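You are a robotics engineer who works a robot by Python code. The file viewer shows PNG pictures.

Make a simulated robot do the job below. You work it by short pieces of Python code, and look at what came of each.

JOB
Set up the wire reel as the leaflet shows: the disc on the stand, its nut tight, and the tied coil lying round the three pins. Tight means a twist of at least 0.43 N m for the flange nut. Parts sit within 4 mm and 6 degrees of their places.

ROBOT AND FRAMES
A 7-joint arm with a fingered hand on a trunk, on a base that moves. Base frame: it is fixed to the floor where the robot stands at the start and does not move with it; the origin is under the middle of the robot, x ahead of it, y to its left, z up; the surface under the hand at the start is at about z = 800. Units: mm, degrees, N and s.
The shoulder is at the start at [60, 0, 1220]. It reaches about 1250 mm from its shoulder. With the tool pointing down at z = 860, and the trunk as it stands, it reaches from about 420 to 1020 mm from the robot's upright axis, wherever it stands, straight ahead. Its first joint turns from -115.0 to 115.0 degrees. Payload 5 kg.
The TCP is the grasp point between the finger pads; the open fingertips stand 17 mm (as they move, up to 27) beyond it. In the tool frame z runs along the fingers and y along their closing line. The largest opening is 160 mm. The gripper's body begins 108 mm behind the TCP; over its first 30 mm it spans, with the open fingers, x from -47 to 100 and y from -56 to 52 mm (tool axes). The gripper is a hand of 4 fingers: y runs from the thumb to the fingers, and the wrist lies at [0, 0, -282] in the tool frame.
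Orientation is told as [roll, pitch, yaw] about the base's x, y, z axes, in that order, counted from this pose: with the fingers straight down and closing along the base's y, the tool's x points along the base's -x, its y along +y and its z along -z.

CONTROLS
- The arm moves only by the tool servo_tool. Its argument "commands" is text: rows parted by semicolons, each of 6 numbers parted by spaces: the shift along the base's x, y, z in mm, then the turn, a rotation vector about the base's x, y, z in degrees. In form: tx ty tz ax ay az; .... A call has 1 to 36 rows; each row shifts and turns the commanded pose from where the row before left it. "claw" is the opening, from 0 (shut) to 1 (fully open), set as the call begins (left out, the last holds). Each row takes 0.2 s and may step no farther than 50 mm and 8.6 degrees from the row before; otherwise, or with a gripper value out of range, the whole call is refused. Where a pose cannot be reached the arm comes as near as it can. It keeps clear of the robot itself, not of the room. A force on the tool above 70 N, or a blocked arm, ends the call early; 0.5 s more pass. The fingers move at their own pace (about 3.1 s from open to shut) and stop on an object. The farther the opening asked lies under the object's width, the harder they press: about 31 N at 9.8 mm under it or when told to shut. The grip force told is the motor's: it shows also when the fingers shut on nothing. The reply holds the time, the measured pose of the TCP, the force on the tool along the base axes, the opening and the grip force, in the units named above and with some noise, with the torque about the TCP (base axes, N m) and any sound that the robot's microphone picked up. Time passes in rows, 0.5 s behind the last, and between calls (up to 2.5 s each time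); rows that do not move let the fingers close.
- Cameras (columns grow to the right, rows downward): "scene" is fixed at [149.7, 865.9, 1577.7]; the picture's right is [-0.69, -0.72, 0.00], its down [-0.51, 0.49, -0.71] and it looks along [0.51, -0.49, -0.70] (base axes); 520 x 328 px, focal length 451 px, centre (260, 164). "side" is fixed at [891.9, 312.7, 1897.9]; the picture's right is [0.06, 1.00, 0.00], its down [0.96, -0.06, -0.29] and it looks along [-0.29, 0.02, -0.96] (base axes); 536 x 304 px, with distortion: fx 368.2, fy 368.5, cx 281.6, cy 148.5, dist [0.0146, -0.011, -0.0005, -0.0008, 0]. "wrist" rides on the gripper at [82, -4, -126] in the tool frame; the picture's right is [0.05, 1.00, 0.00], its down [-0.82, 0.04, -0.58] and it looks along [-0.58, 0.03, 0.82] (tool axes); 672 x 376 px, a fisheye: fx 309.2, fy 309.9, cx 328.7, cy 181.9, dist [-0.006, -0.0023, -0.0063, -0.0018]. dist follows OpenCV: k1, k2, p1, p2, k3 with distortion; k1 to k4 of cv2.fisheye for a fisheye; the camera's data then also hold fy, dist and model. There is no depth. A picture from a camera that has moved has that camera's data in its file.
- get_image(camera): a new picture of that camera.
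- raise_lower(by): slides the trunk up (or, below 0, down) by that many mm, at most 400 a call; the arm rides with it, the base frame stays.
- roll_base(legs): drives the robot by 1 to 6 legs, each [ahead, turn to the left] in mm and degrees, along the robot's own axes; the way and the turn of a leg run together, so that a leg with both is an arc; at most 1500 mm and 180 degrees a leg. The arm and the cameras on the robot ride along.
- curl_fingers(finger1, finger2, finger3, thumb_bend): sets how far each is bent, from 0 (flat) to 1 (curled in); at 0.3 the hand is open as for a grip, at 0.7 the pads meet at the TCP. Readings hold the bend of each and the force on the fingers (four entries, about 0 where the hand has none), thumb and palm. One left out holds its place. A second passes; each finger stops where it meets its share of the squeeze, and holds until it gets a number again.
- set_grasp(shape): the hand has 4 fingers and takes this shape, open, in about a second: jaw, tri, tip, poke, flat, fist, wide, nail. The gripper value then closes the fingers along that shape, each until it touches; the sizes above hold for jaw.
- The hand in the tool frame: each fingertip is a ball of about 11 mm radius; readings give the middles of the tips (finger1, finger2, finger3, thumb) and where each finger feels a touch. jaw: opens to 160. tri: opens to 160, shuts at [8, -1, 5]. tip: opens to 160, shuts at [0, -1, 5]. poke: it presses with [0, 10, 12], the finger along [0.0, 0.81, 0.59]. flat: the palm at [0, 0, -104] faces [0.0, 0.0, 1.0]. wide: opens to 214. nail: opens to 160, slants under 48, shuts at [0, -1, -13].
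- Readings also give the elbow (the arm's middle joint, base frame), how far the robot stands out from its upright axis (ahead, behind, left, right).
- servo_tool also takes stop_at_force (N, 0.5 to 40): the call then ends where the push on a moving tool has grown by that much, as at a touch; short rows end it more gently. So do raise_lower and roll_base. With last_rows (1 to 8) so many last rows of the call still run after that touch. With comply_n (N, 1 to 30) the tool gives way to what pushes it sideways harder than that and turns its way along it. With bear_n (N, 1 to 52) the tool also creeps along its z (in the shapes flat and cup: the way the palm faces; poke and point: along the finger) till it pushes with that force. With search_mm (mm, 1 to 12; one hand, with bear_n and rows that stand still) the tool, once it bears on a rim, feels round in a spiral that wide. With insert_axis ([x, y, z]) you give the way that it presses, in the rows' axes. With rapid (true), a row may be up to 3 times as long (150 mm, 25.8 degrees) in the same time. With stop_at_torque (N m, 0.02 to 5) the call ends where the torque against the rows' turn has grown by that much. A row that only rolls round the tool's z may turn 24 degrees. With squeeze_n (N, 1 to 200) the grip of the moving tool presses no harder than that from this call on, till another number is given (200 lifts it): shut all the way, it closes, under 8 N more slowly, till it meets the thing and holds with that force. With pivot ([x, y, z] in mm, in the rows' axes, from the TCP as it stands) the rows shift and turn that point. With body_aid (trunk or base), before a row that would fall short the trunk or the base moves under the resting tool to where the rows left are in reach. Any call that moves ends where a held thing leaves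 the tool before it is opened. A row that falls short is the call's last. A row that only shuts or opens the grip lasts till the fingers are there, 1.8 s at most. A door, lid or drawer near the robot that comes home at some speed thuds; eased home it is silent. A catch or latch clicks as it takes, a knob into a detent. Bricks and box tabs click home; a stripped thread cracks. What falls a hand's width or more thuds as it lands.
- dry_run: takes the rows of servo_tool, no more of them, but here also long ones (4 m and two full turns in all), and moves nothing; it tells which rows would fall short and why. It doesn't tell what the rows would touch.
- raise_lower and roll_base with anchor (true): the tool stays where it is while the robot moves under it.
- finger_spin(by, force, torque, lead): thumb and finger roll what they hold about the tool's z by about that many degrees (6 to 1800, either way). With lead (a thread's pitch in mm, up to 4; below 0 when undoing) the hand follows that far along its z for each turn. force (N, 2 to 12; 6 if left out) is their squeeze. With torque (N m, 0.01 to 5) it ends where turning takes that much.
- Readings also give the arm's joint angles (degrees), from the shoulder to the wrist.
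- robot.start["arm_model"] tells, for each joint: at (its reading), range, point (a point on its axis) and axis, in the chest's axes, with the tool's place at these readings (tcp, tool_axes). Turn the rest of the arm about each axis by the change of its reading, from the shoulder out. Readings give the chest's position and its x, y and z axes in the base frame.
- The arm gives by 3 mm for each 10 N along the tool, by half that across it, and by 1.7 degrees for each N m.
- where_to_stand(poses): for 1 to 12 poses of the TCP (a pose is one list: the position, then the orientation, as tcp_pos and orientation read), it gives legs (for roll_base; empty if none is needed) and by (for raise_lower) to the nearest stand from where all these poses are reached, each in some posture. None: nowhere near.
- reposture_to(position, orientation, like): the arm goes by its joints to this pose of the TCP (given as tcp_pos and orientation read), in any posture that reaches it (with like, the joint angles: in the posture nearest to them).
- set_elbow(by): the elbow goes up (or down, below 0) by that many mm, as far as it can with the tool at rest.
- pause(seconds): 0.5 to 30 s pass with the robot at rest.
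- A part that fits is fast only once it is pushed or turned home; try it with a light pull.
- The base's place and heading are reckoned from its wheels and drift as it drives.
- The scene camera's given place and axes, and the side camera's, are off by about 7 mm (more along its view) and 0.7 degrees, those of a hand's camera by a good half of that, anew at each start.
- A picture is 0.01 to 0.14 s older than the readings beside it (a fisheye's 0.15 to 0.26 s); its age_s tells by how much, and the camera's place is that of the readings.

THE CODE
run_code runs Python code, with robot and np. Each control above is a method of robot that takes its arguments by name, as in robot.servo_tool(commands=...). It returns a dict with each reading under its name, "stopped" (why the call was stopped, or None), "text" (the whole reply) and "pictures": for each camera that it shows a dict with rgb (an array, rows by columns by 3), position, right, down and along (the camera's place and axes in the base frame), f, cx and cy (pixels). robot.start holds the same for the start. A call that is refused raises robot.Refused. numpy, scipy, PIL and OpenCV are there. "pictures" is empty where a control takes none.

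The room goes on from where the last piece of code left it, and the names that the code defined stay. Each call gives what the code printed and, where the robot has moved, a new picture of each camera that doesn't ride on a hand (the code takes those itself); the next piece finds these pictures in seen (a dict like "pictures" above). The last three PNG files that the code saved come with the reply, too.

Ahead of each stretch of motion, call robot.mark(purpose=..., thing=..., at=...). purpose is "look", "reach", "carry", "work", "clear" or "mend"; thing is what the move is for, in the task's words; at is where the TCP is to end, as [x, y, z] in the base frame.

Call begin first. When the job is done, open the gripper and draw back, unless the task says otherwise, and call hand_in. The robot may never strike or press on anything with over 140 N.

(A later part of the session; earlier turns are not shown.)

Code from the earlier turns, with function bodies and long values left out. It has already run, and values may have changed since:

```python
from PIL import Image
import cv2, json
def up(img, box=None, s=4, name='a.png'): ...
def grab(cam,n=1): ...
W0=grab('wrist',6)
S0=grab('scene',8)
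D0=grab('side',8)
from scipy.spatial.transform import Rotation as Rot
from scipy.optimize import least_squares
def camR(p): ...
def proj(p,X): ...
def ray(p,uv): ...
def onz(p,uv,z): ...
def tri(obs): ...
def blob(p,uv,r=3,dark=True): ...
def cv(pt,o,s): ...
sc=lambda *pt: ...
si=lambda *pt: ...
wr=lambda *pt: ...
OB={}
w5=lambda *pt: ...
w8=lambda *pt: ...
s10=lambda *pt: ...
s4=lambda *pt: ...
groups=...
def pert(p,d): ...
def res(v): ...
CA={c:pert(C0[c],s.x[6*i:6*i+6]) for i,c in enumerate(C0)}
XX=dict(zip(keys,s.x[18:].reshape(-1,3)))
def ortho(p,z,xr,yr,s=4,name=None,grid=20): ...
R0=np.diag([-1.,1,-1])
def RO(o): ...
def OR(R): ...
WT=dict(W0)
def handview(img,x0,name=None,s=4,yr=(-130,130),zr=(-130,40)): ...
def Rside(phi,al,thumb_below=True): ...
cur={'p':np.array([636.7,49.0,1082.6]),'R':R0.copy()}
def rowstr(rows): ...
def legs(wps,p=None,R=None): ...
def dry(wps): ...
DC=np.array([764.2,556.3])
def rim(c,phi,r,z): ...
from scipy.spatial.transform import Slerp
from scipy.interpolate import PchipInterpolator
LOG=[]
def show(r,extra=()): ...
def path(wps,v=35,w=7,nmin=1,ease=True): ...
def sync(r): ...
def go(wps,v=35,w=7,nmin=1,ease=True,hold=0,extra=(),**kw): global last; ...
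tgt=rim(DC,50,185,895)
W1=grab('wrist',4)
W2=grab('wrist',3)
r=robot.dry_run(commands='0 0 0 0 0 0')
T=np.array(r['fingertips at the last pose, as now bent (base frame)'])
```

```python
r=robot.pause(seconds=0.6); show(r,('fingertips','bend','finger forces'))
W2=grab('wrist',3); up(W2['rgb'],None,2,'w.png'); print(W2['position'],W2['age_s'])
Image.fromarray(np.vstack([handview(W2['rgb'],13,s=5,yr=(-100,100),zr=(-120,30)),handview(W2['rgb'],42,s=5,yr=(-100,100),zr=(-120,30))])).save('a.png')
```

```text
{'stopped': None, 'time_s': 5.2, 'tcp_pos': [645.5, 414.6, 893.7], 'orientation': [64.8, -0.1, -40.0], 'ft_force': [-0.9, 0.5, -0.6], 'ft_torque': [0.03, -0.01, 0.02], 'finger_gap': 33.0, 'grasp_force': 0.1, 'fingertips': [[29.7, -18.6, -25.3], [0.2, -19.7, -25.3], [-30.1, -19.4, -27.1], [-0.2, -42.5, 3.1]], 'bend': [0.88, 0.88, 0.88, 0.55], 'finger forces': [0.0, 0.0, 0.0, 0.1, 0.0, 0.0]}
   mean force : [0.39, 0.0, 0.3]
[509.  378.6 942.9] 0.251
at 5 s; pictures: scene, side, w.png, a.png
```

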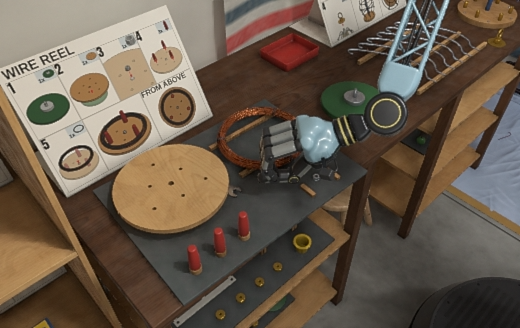

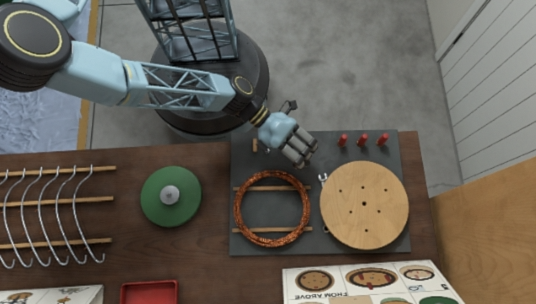

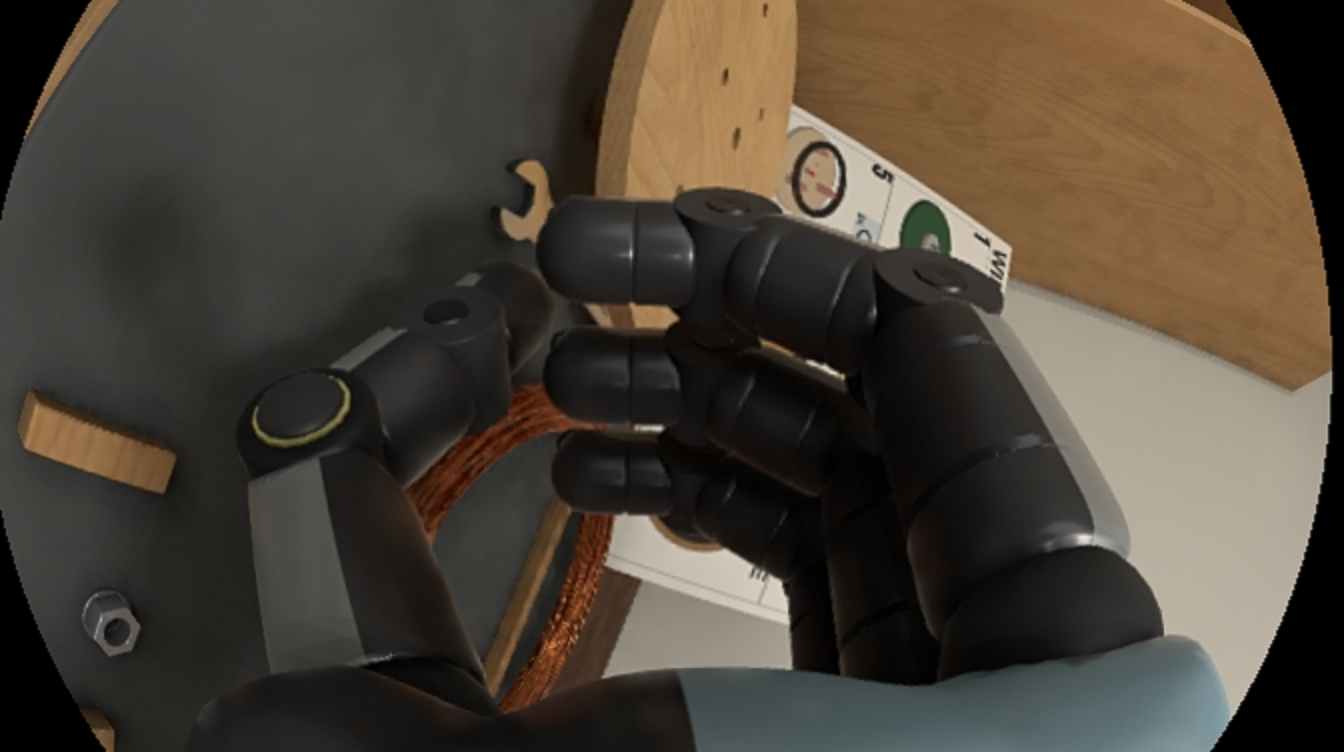

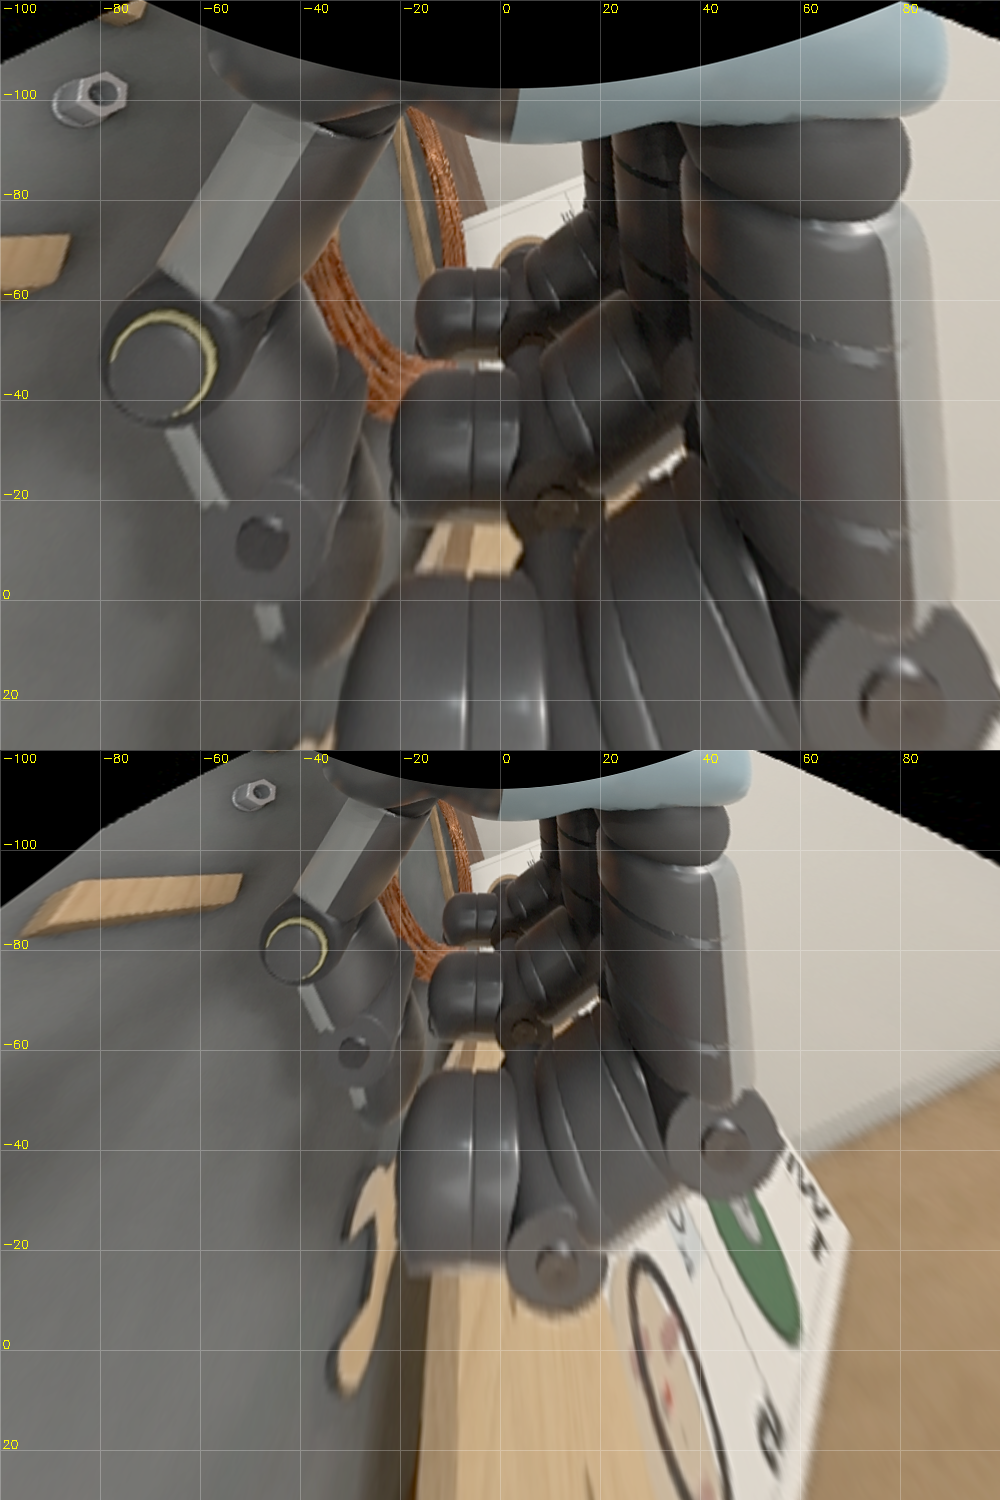

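```python
Wb=grab('wrist',10)
def gam(p,g=0.5): return (255*(p['frgb']/255.)**g).clip(0,255).astype(np.uint8)
up(gam(Wb,0.45),(230,0,410,130),8,'w.png')
up(gam(W1,0.45),(230,0,410,200),6,'w1.png')
up(Wb['rgb'],(0,180,120,376),6,'w2.png')
for z in (804,815,835): print(z,onz(Wb,[wr(590,115),wr(597,100),wr(597,135)],z))
```

```text
804 [[704.45 519.03 804.  ]
 [703.67 527.28 804.  ]
 [716.76 517.12 804.  ]]
815 [[688.97 507.91 815.  ]
 [688.26 515.51 815.  ]
 [700.31 506.15 815.  ]]
835 [[660.83 487.69 835.  ]
 [660.23 494.1  835.  ]
 [670.39 486.21 835.  ]]
at 5 s; pictures: w.png, w1.png, w2.png
```

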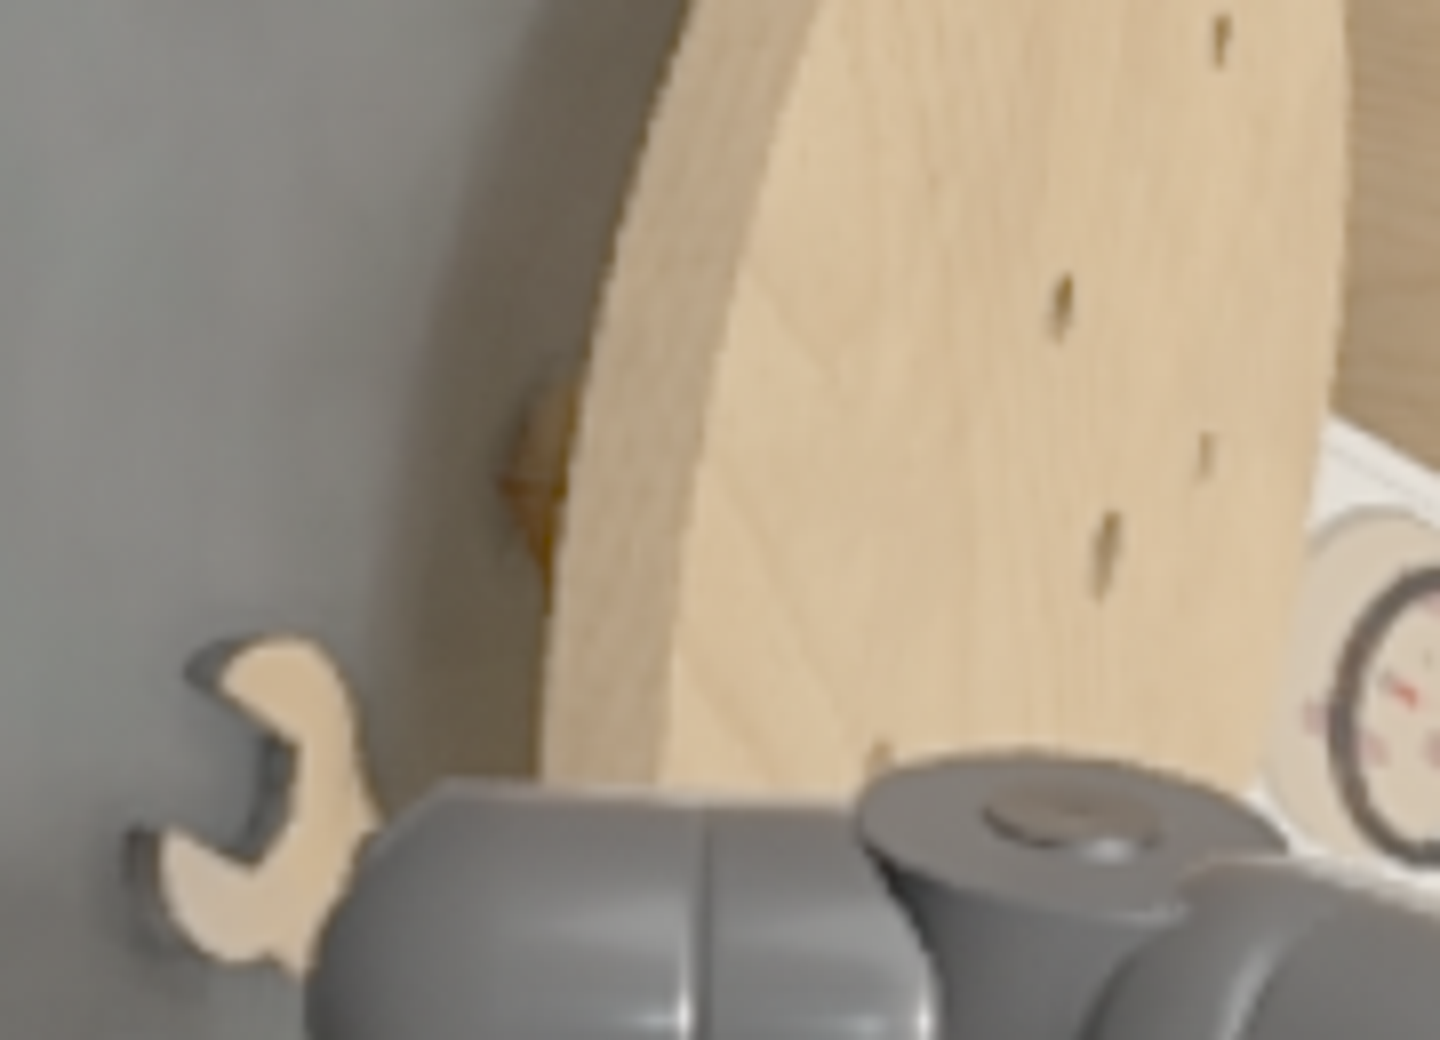

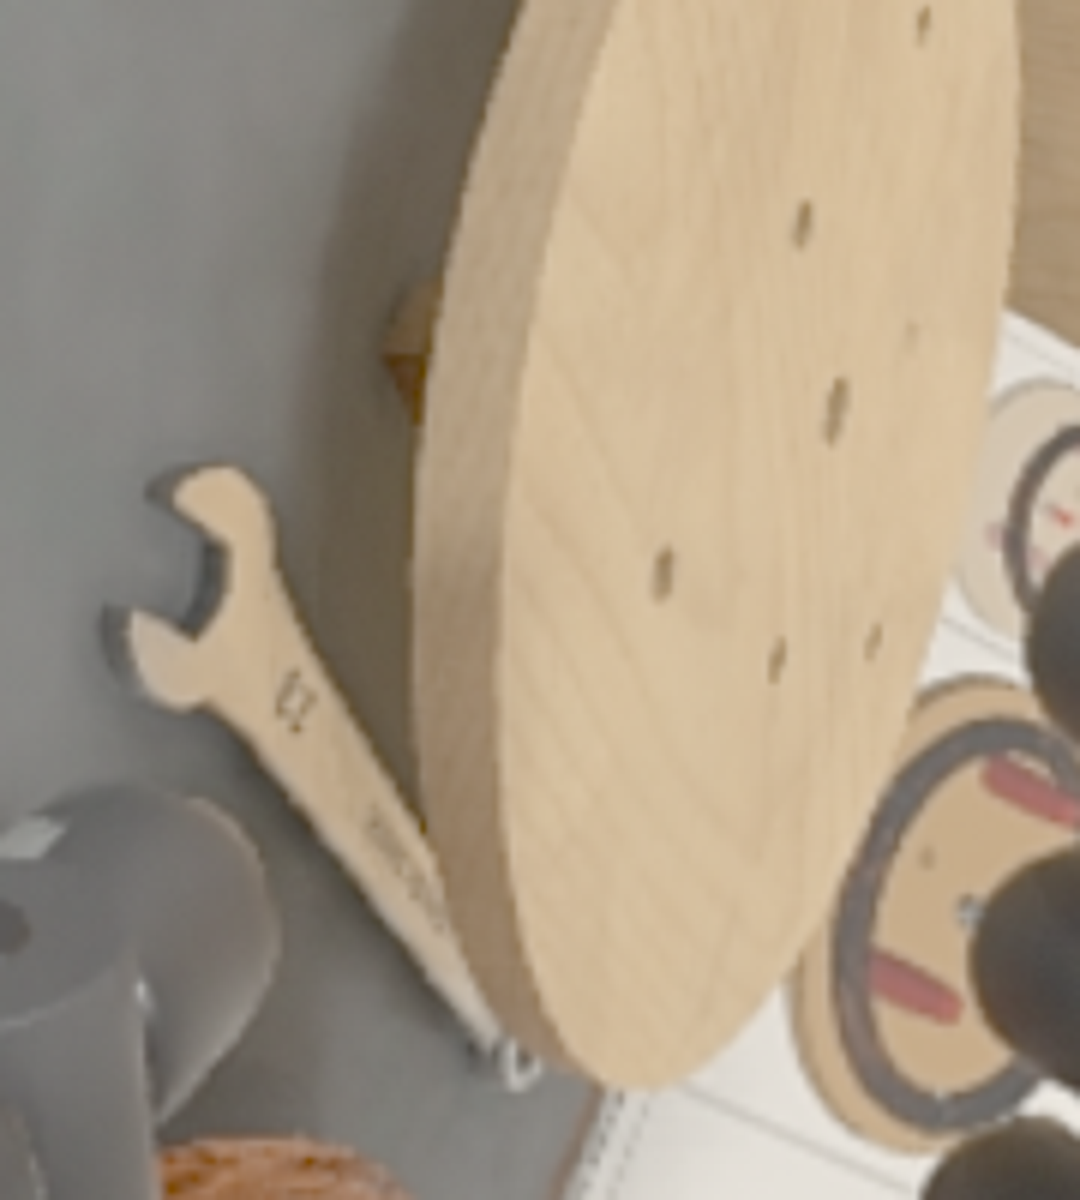

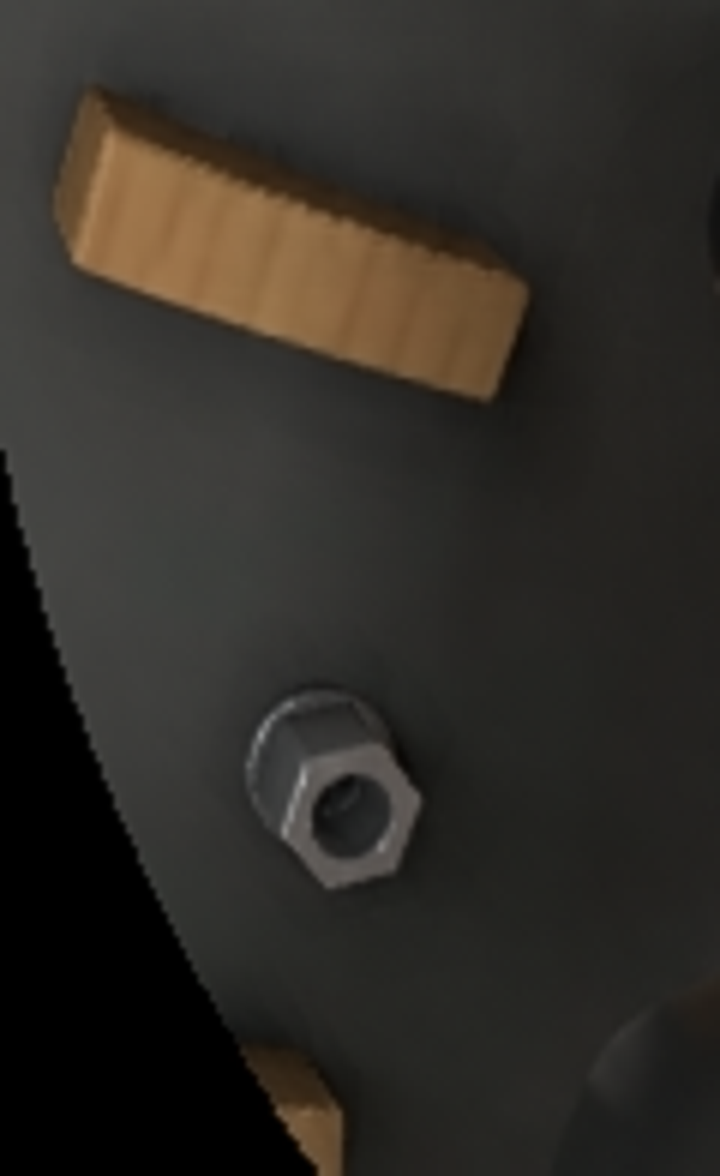

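```python
VIEWS={'scene':S0,'side':D0,'wrist':W0,'w1':Wb}
g8=lambda *pt: cv(pt,(230,0),8); g6=lambda *pt: cv(pt,(0,180),6)
OB['c']['w1']=g8(1106,552); OB['i_near']['w1']=g8(1062,306); OB['o_l']['w1']=g8(1220,40); OB['i_l']['w1']=g8(1206,456)
for k in ('c','i_near','o_l'): OB[k]['w1']=blob(Wb,OB[k]['w1'],6 if k=='c' else 5)
OB['nut']['w1']=g6(351,815)
OB['bL']['w1']=g6(298,266)
SIG={}
def BA(verbose=True,extra=None):
    global CA,XX,HE,FIX
    keys=list(OB); wv=[v for v in VIEWS if VIEWS[v].get('model')=='fisheye']
    X0=np.array([XX[k] if k in XX else tri([(VIEWS[c],uv) for c,uv in OB[k].items()])[0] for k in keys])
    nw=len(wv)
    def cams(v):
        cs={}
        for c in VIEWS:
            if c in wv:
                i=wv.index(c); cs[c]=pert(VIEWS[c],v[12:18]+v[18+6*i:24+6*i])
            elif c.startswith('scene'): cs[c]=pert(VIEWS[c],v[:6])
            else: cs[c]=pert(VIEWS[c],v[6:12])
        return cs
    def res(v):
        cs=cams(v); X=v[18+6*nw:].reshape(-1,3); r=[]
        for c in VIEWS:
            ii=[i for i,k in enumerate(keys) if c in OB[k]]
            if not ii: continue
            uv=np.array([OB[keys[i]][c] for i in ii]); sg=np.array([SIG.get(keys[i],0.15 if keys[i] in groups['disc'] else 0.4)*(1.5 if c in wv else 1) for i in ii])
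            r+=list(((proj(cs[c],X[ii])-uv)/sg[:,None]).ravel())
        r+=list(v[:6]/[5,5,9,.5,.5,.5])+list(v[6:12]/[5,5,9,.5,.5,.5])+list(v[12:18]/[3,3,4,.35,.35,.35])
        r+=list((v[18:18+6*nw].reshape(-1,6)/[.4,.4,.4,.06,.06,.06]).ravel())
        for g in groups.values():
            z=np.array([X[keys.index(k)][2] for k in g]); r+=list((z-z.mean())/0.3)
        a=X[keys.index('stud')]-X[keys.index('flange')]; r+=list(a[:2]/0.3)
        if extra: r+=list(extra(dict(zip(keys,X)),cs))
        return np.array(r)
    s=least_squares(res,np.r_[np.zeros(18+6*nw),X0.ravel()],loss='soft_l1',x_scale='jac')
    CA=cams(s.x); XX=dict(zip(keys,s.x[18+6*nw:].reshape(-1,3))); HE=s.x[12:18]; FIX=s.x[:12]
    cov=np.linalg.inv(s.jac.T@s.jac); sd=np.sqrt(np.diag(cov))[18+6*nw:].reshape(-1,3)
    print(s.cost); print(s.x[:18+6*nw].reshape(-1,6))
    if verbose:
        for k,e in zip(keys,sd): print(k,XX[k],e.round(1),{c:tuple((proj(CA[c],XX[k])[0]-uv).round(1).tolist()) for c,uv in OB[k].items()})
BA()
```

```text
Traceback (most recent call last):
  File "code13", line 5, in <module>
    for k in ('c','i_near','o_l'): OB[k]['w1']=blob(Wb,OB[k]['w1'],6 if k=='c' else 5)
                                               ~~~~^^^^^^^^^^^^^^^^^^^^^^^^^^^^^^^^^^^
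  File "code3", line 50, in blob
    bg=np.median(np.concatenate([w[0],w[-1],w[:,0],w[:,-1]]))
                                 ~^^^
IndexError: index 0 is out of bounds for axis 0 with size 0
at 5 s; pictures: none, as the robot has not moved
```

```python
OB['o_l']['w1']=g8(1220,40)
OB['nut']['w1']=g6(351,815)
OB['bL']['w1']=g6(298,266)
SIG={}
def BA(verbose=True,extra=None):
    global CA,XX,HE,FIX
    keys=list(OB); wv=[v for v in VIEWS if VIEWS[v].get('model')=='fisheye']
    X0=np.array([XX[k] if k in XX else tri([(VIEWS[c],uv) for c,uv in OB[k].items()])[0] for k in keys])
    nw=len(wv)
    def cams(v):
        cs={}
        for c in VIEWS:
            if c in wv:
                i=wv.index(c); cs[c]=pert(VIEWS[c],v[12:18]+v[18+6*i:24+6*i])
            elif c.startswith('scene'): cs[c]=pert(VIEWS[c],v[:6])
            else: cs[c]=pert(VIEWS[c],v[6:12])
        return cs
    def res(v):
        cs=cams(v); X=v[18+6*nw:].reshape(-1,3); r=[]
        for c in VIEWS:
            ii=[i for i,k in enumerate(keys) if c in OB[k]]
            if not ii: continue
            uv=np.array([OB[keys[i]][c] for i in ii]); sg=np.array([SIG.get(keys[i],0.15 if keys[i] in groups['disc'] else 0.4)*(1.5 if c in wv else 1) for i in ii])
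            r+=list(((proj(cs[c],X[ii])-uv)/sg[:,None]).ravel())
        r+=list(v[:6]/[5,5,9,.5,.5,.5])+list(v[6:12]/[5,5,9,.5,.5,.5])+list(v[12:18]/[3,3,4,.35,.35,.35])
        r+=list((v[18:18+6*nw].reshape(-1,6)/[.4,.4,.4,.06,.06,.06]).ravel())
        for g in groups.values():
            z=np.array([X[keys.index(k)][2] for k in g]); r+=list((z-z.mean())/0.3)
        a=X[keys.index('stud')]-X[keys.index('flange')]; r+=list(a[:2]/0.3)
        if extra: r+=list(extra(dict(zip(keys,X)),cs))
        return np.array(r)
    s=least_squares(res,np.r_[np.zeros(18+6*nw),X0.ravel()],loss='soft_l1',x_scale='jac')
    CA=cams(s.x); XX=dict(zip(keys,s.x[18+6*nw:].reshape(-1,3))); HE=s.x[12:18]; FIX=s.x[:12]
    cov=np.linalg.pinv(s.jac.T@s.jac); sd=np.sqrt(np.diag(cov))[18+6*nw:].reshape(-1,3)
    print(s.cost); print(s.x[:18+6*nw].reshape(-1,6))
    if verbose:
        for k,e in zip(keys,sd): print(k,XX[k],e.round(1),{c:tuple((proj(CA[c],XX[k])[0]-uv).round(1).tolist()) for c,uv in OB[k].items()})
BA()
```

```text
13.643104708712219
[[ 0.28  1.38  1.78  0.7   0.31  0.38]
 [ 5.43  0.42  1.58 -0.11 -0.38 -0.37]
 [-1.96  6.05 -4.84  0.07 -0.16  0.17]
 [ 0.04 -0.01 -0.11  0.    0.    0.04]
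 [-0.07  0.06  0.08  0.   -0.   -0.03]]
c [764.15 557.82 850.6 ] [4.2 2.1 4. ] {'scene': (-0.0, 0.1), 'side': (0.0, -0.1), 'wrist': (-0.0, 0.1), 'w1': (0.0, 0.1)}
o_far [838.89 554.64 850.63] [4.4 2.1 4. ] {'scene': (0.0, 0.0), 'side': (0.0, 0.0)}
o_r [724.13 494.85 850.59] [4.1 1.9 4. ] {'scene': (-0.0, -0.0), 'side': (-0.0, -0.0), 'wrist': (0.0, -0.0)}
o_l [730.05 624.22 850.67] [4.1 2.4 4. ] {'scene': (0.0, -0.0), 'side': (0.0, -0.0), 'wrist': (-0.0, 0.1), 'w1': (-0.1, -0.0)}
i_near [718.47 559.84 850.68] [4.1 2.1 4. ] {'scene': (-0.0, -0.0), 'side': (-0.0, 0.0), 'wrist': (-0.1, -0.1), 'w1': (-0.0, -0.0)}
i_r [785.49 517.15 850.63] [4.2 2.  4. ] {'scene': (0.1, -0.0), 'side': (0.1, 0.0)}
i_l [788.79 596.4  850.59] [4.3 2.3 4. ] {'scene': (0.0, 0.0), 'side': (0.0, 0.0), 'wrist': (0.0, -0.0), 'w1': (0.0, 0.0)}
pinL [577.69 637.9  884.11] [4.  2.6 3.9] {'scene': (0.1, 0.2), 'side': (-0.1, 0.4), 'wrist': (0.4, 0.1)}
pinM [575.17 577.87 884.08] [4.  2.4 3.9] {'scene': (0.0, -0.1), 'side': (0.1, 0.5), 'wrist': (0.4, -0.7)}
pinR [572.54 518.22 884.05] [4.  2.2 3.9] {'scene': (0.2, -0.1), 'side': (0.2, 0.1), 'wrist': (0.2, -0.0)}
nut [580.1  289.55 819.75] [4.1 2.2 4.3] {'scene': (-0.0, -0.5), 'side': (-0.1, 0.1), 'wrist': (0.2, 0.2), 'w1': (-0.3, -0.1)}
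stud [699.47   1.26 855.8 ] [4.5 3.5 4.6] {'scene': (0.0, 0.0), 'wrist': (0.1, 0.1)}
flange [699.48   1.28 830.84] [4.5 3.5 4.7] {'scene': (-0.1, 0.1), 'side': (-0.3, -0.1), 'wrist': (0.0, -0.0)}
mFL [903.58 681.9  809.9 ] [5.  2.8 4.5] {'scene': (-0.1, -0.1), 'side': (-0.1, -0.1)}
mFR [879.81 167.62 809.86] [4.9 2.7 4.5] {'scene': (-0.1, -0.0), 'side': (-0.0, -0.7), 'wrist': (-0.1, 0.8)}
mNR [512.86 182.57 809.92] [4.3 2.9 4.5] {'scene': (-0.0, 0.0), 'side': (-0.0, 0.0)}
mNL [536.83 699.54 809.95] [4.2 3.  4.5] {'scene': (-0.3, -0.0), 'side': (-0.2, 0.1), 'wrist': (-0.3, -1.0)}
bR [561.1  254.9  821.53] [4.1 2.3 4.3] {'scene': (0.0, -0.0), 'side': (-0.0, 0.1), 'wrist': (0.1, -0.0)}
bL [564.07 333.98 821.54] [4.  2.  4.3] {'scene': (0.1, 0.2), 'side': (-0.3, 0.0), 'wrist': (0.0, -0.2), 'w1': (0.2, -0.0)}
at 5 s; pictures: none, as the robot has not moved
```

```python
S1=grab('scene',8); D1=grab('side',8)
def fixed(p,kind): return pert(p,FIX[:6] if kind=='scene' else FIX[6:12])
def wfix(p): return pert(p,HE)
def overlay(p,pts,box,s,name,g=0.7):
    im=Image.fromarray(gam(p,g)).crop(box); im=np.array(im.resize((im.width*s,im.height*s),Image.BICUBIC))
    for uv in proj(p,pts):
        q=((uv-np.array(box[:2])+0.5)*s); cv2.circle(im,(int(round(q[0])),int(round(q[1]))),3,(0,255,0),-1)
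    if name: Image.fromarray(im).save(name)
    return im
pm=np.array([645.5,414.7,893.7]); Rm=RO([64.8,-0.1,-40])
tp=np.array([[82,-4,-126],[30,-19.2,-25.9],[0,-19.2,-25.9],[-30,-19.2,-25.9],[0,-42.5,3.3],[14,-70,-47],[0,0,-282]])
pts=pm+tp@Rm.T
overlay(fixed(S1,'scene'),pts,(230,100,400,210),8,'a.png')
overlay(fixed(D1,'side'),pts,(230,80,350,190),8,'b.png')
Wc=wfix(Wb); W1c=wfix(W1)
a=ortho(Wc,814,(620,760),(400,540),5,None,10); b=ortho(fixed(D0,'side'),814,(620,760),(400,540),5,None,10)
Image.fromarray(np.hstack([a,b])).save('c.png')
```

```text
at 5 s; pictures: a.png, b.png, c.png
```

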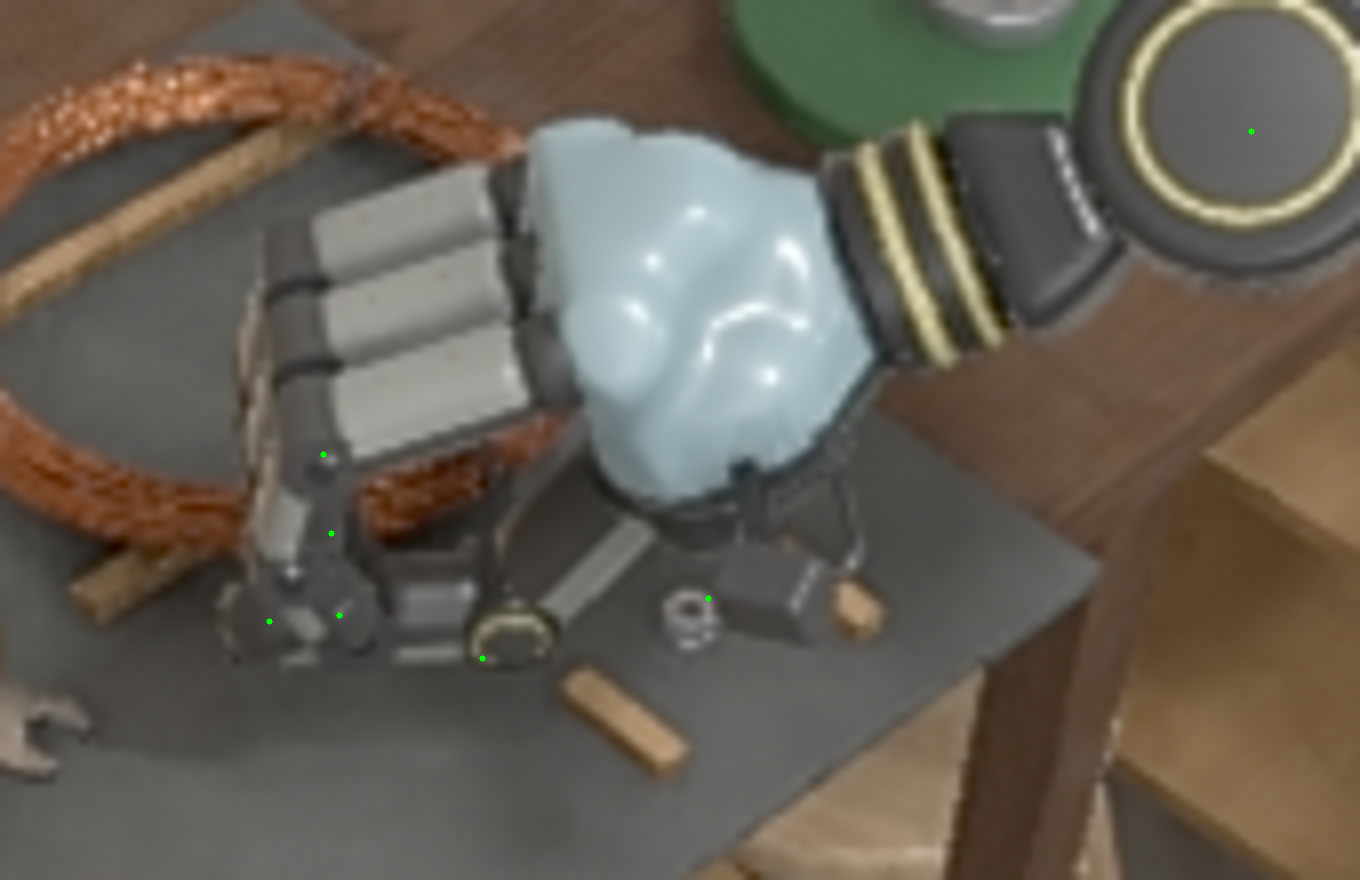

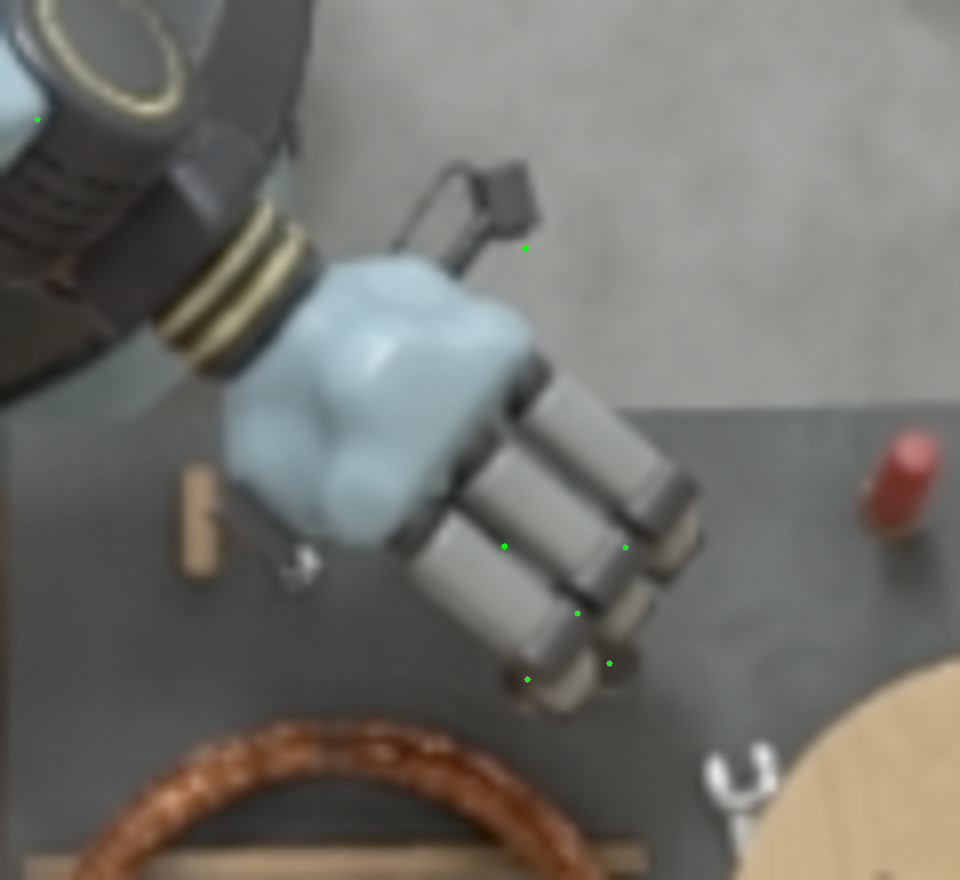

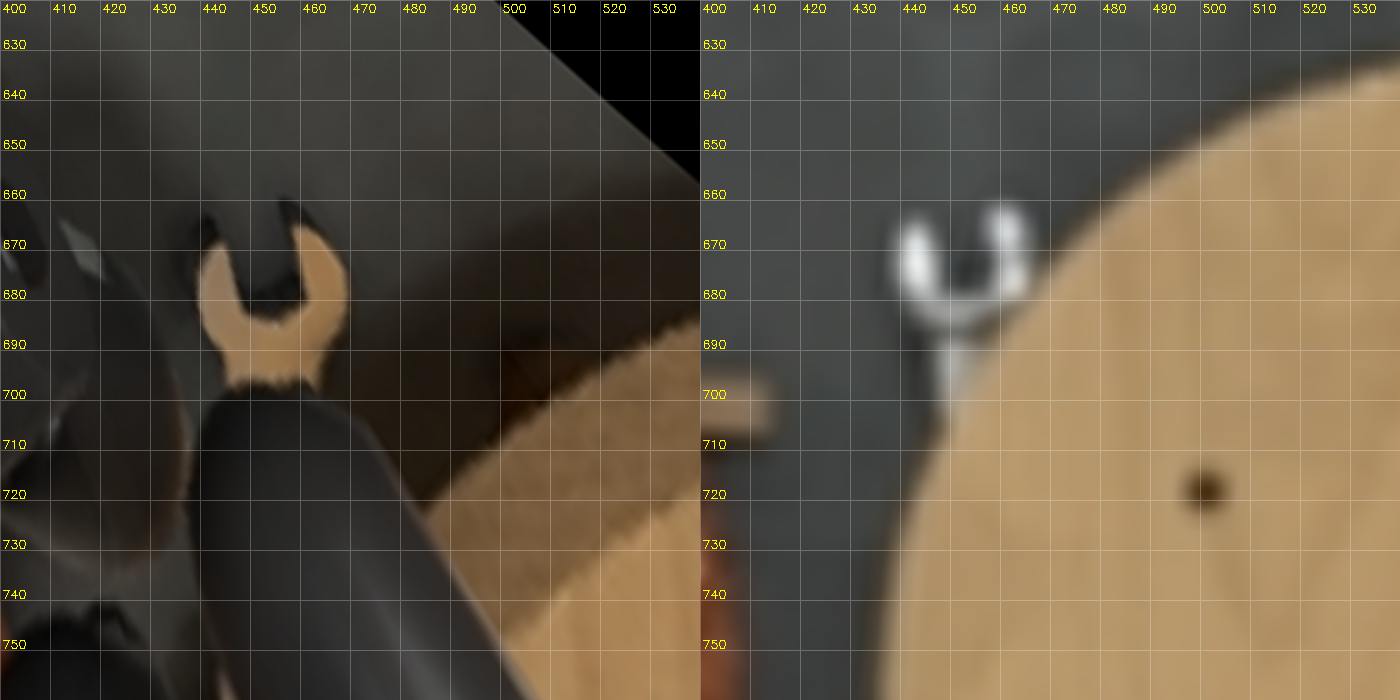

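```python
th=np.radians(np.arange(0,360,3))
def circ(c,r,z): return np.stack([c[0]+r*np.cos(th),c[1]+r*np.sin(th),np.full(len(th),z)],1)
c=XX['c']
overlay(Wc,np.vstack([circ(c,125,c[2]),circ(c,125,c[2]-10)]),(270,0,420,110),9,'a.png',0.5)
print('block corner',onz(Wc,[g8(503,483),g8(540,400),g8(550,590)],XX['mNR'][2]))
up(gam(Wb,0.5),(100,80,520,300),3,'w.png')
```

```text
block corner [[695.28 504.91 809.92]
 [693.95 515.68 809.92]
 [713.08 503.66 809.92]]
at 5 s; pictures: a.png, w.png
```

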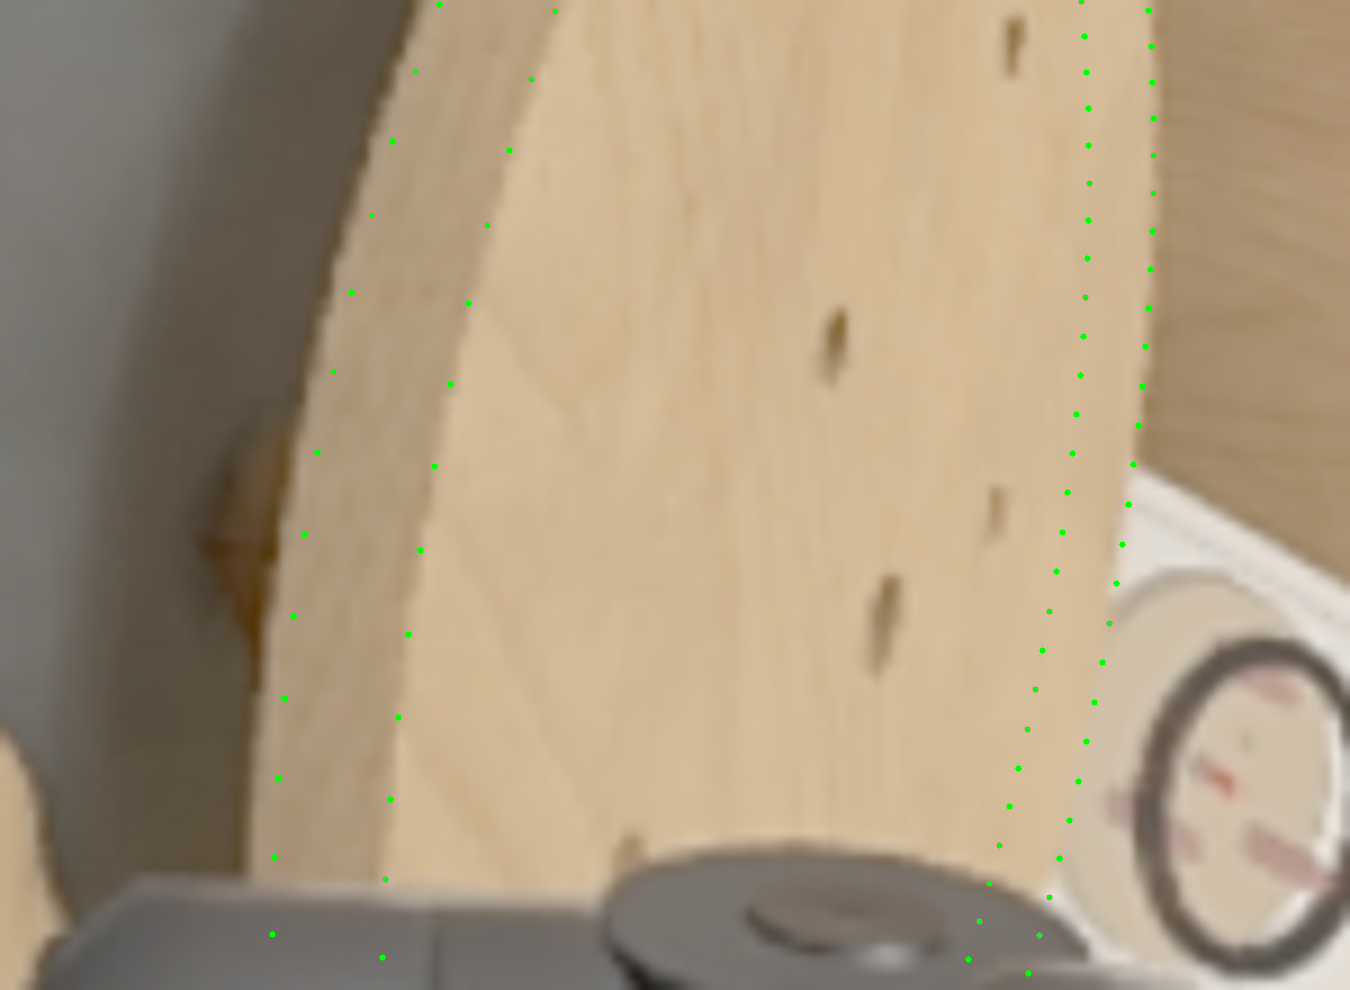

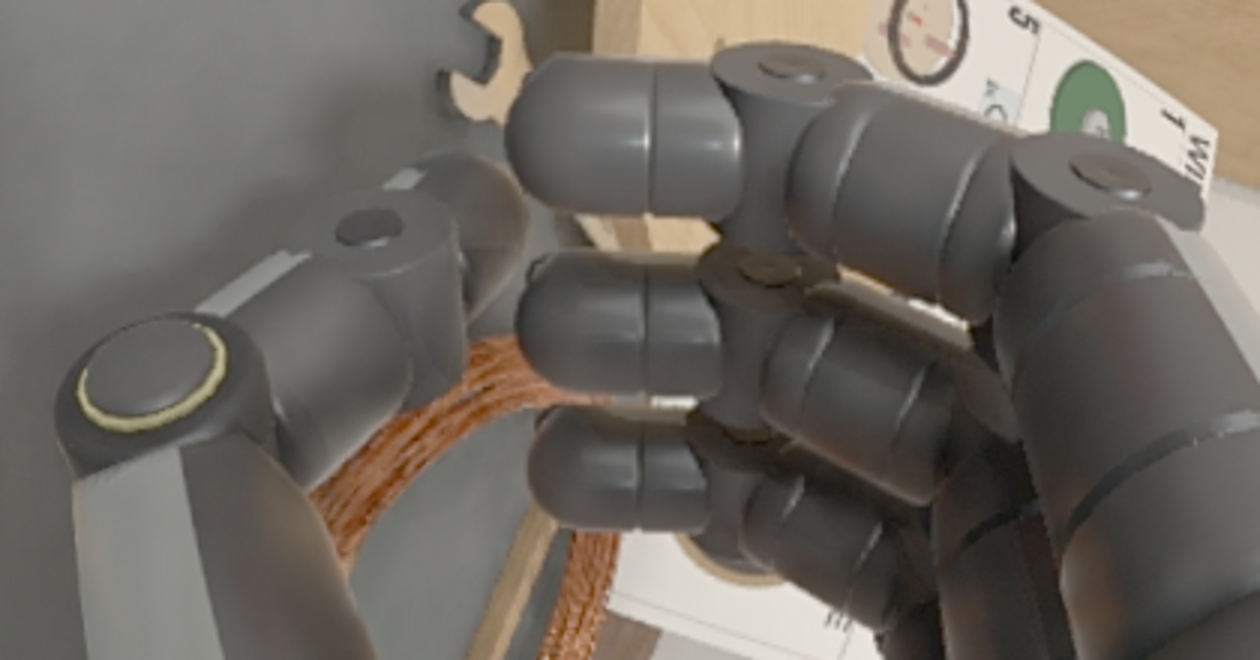

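```python
Wm=grab('wrist',24)
def enh(p,box,s,lo,hi):
    a=p['frgb'][box[1]:box[3],box[0]:box[2]]; a=cv2.resize(a,None,fx=s,fy=s,interpolation=cv2.INTER_CUBIC)
    return (np.clip((a-lo)/(hi-lo),0,1)*255).astype(np.uint8)
Image.fromarray(np.hstack([enh(Wm,(275,25,315,95),14,5,70),enh(W1,(275,25,315,95),14,5,70)])).save('a.png')
Image.fromarray(enh(W0,(545,95,625,165),14,10,90)).save('b.png')
```

```text
at 5 s; pictures: a.png, b.png
```

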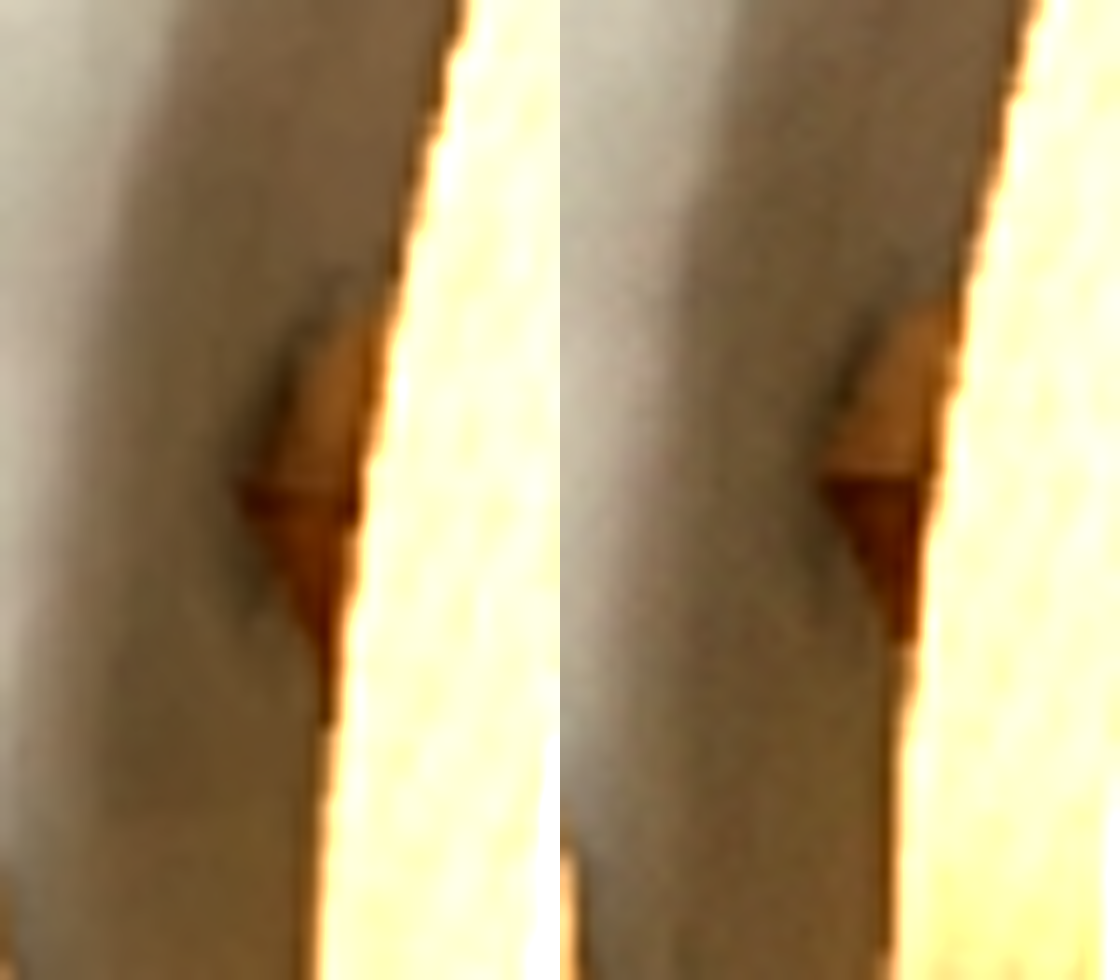

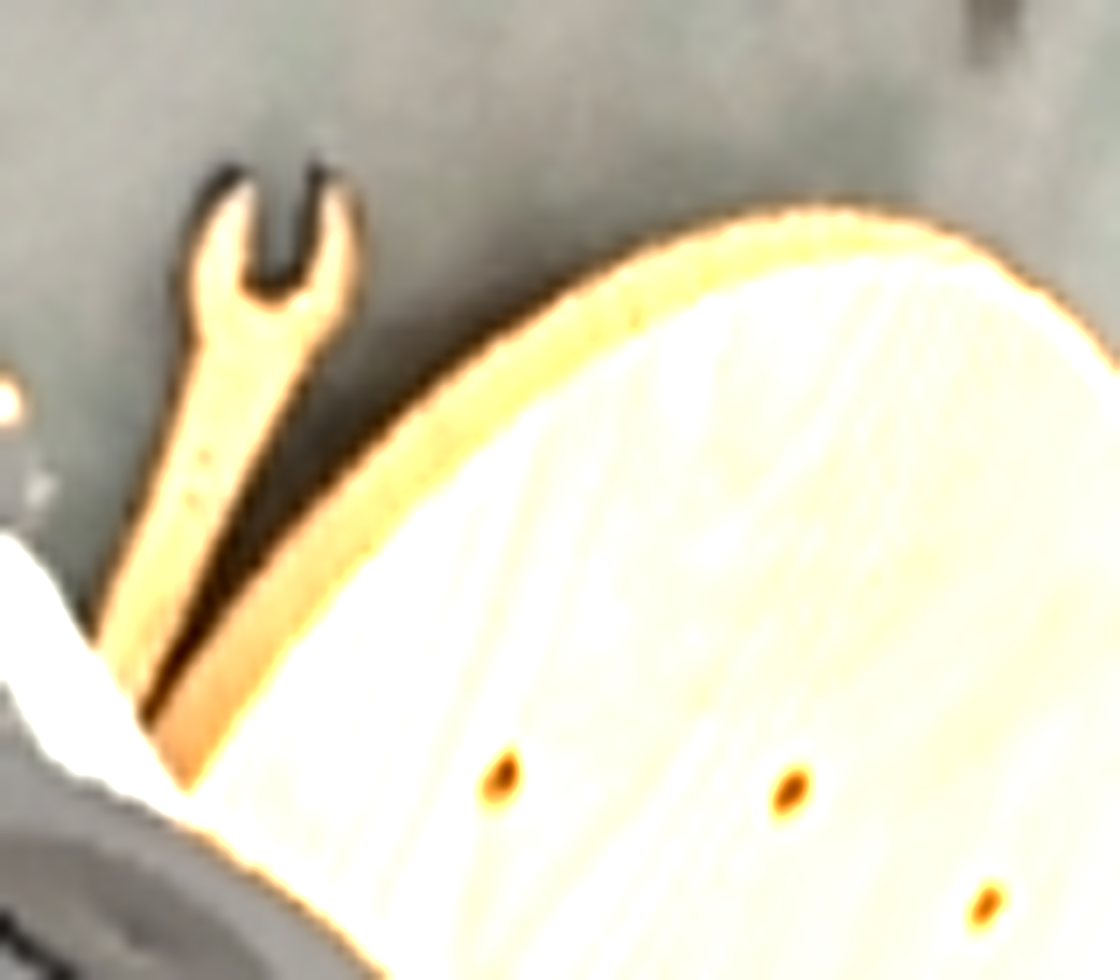

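```python
MAT=809.9
dirv=np.array([np.cos(np.radians(45)),np.sin(np.radians(45)),0])
END=np.array([681.,521.,0])
Rg=Rside(45,30); tipT=np.array([0,-33,4.])
tipw=END-55*dirv+[0,0,MAT+12+9]
pre=tipw-Rg@tipT; print(pre)
r=go([(pre+[-4,-30,12],Rside(47,29)),(pre,Rg)],v=16,claw=0.25,hold=2,extra=('fingertips','bend'))
W3=grab('wrist',4); up(gam(W3,0.6),None,2,'w.png')
WT0=dict(WT); WT=pert(WT0,HE)
Image.fromarray(np.vstack([handview(W3['rgb'],13,s=5,yr=(-100,100),zr=(-120,30)),handview(W3['rgb'],0,s=5,yr=(-100,100),zr=(-120,30))])).save('a.png')
```

```text
[651.33 491.33 861.48]
{'stopped': None, 'time_s': 7.2, 'tcp_pos': [649.8, 492.6, 863.7], 'orientation': [59.9, 0.1, -44.7], 'ft_force': [0.9, 1.1, 0.2], 'ft_torque': [-0.01, 0.02, 0.0], 'finger_gap': 39.3, 'grasp_force': 0.1, 'fingertips': [[29.7, 30.1, 6.2], [1.0, 30.0, 6.4], [-29.4, 29.9, 5.7], [-1.0, -32.7, 3.7]], 'bend': [0.6, 0.6, 0.6, 0.6]}
   mean force : [0.39, 0.44, 0.21]
   joints allow a turn about the tool's z of : [100.0, -250.0]
  cmd [651.33 491.33 861.48] [ 60.   0. -45.]
at 7 s; pictures: scene, side, w.png, a.png
```

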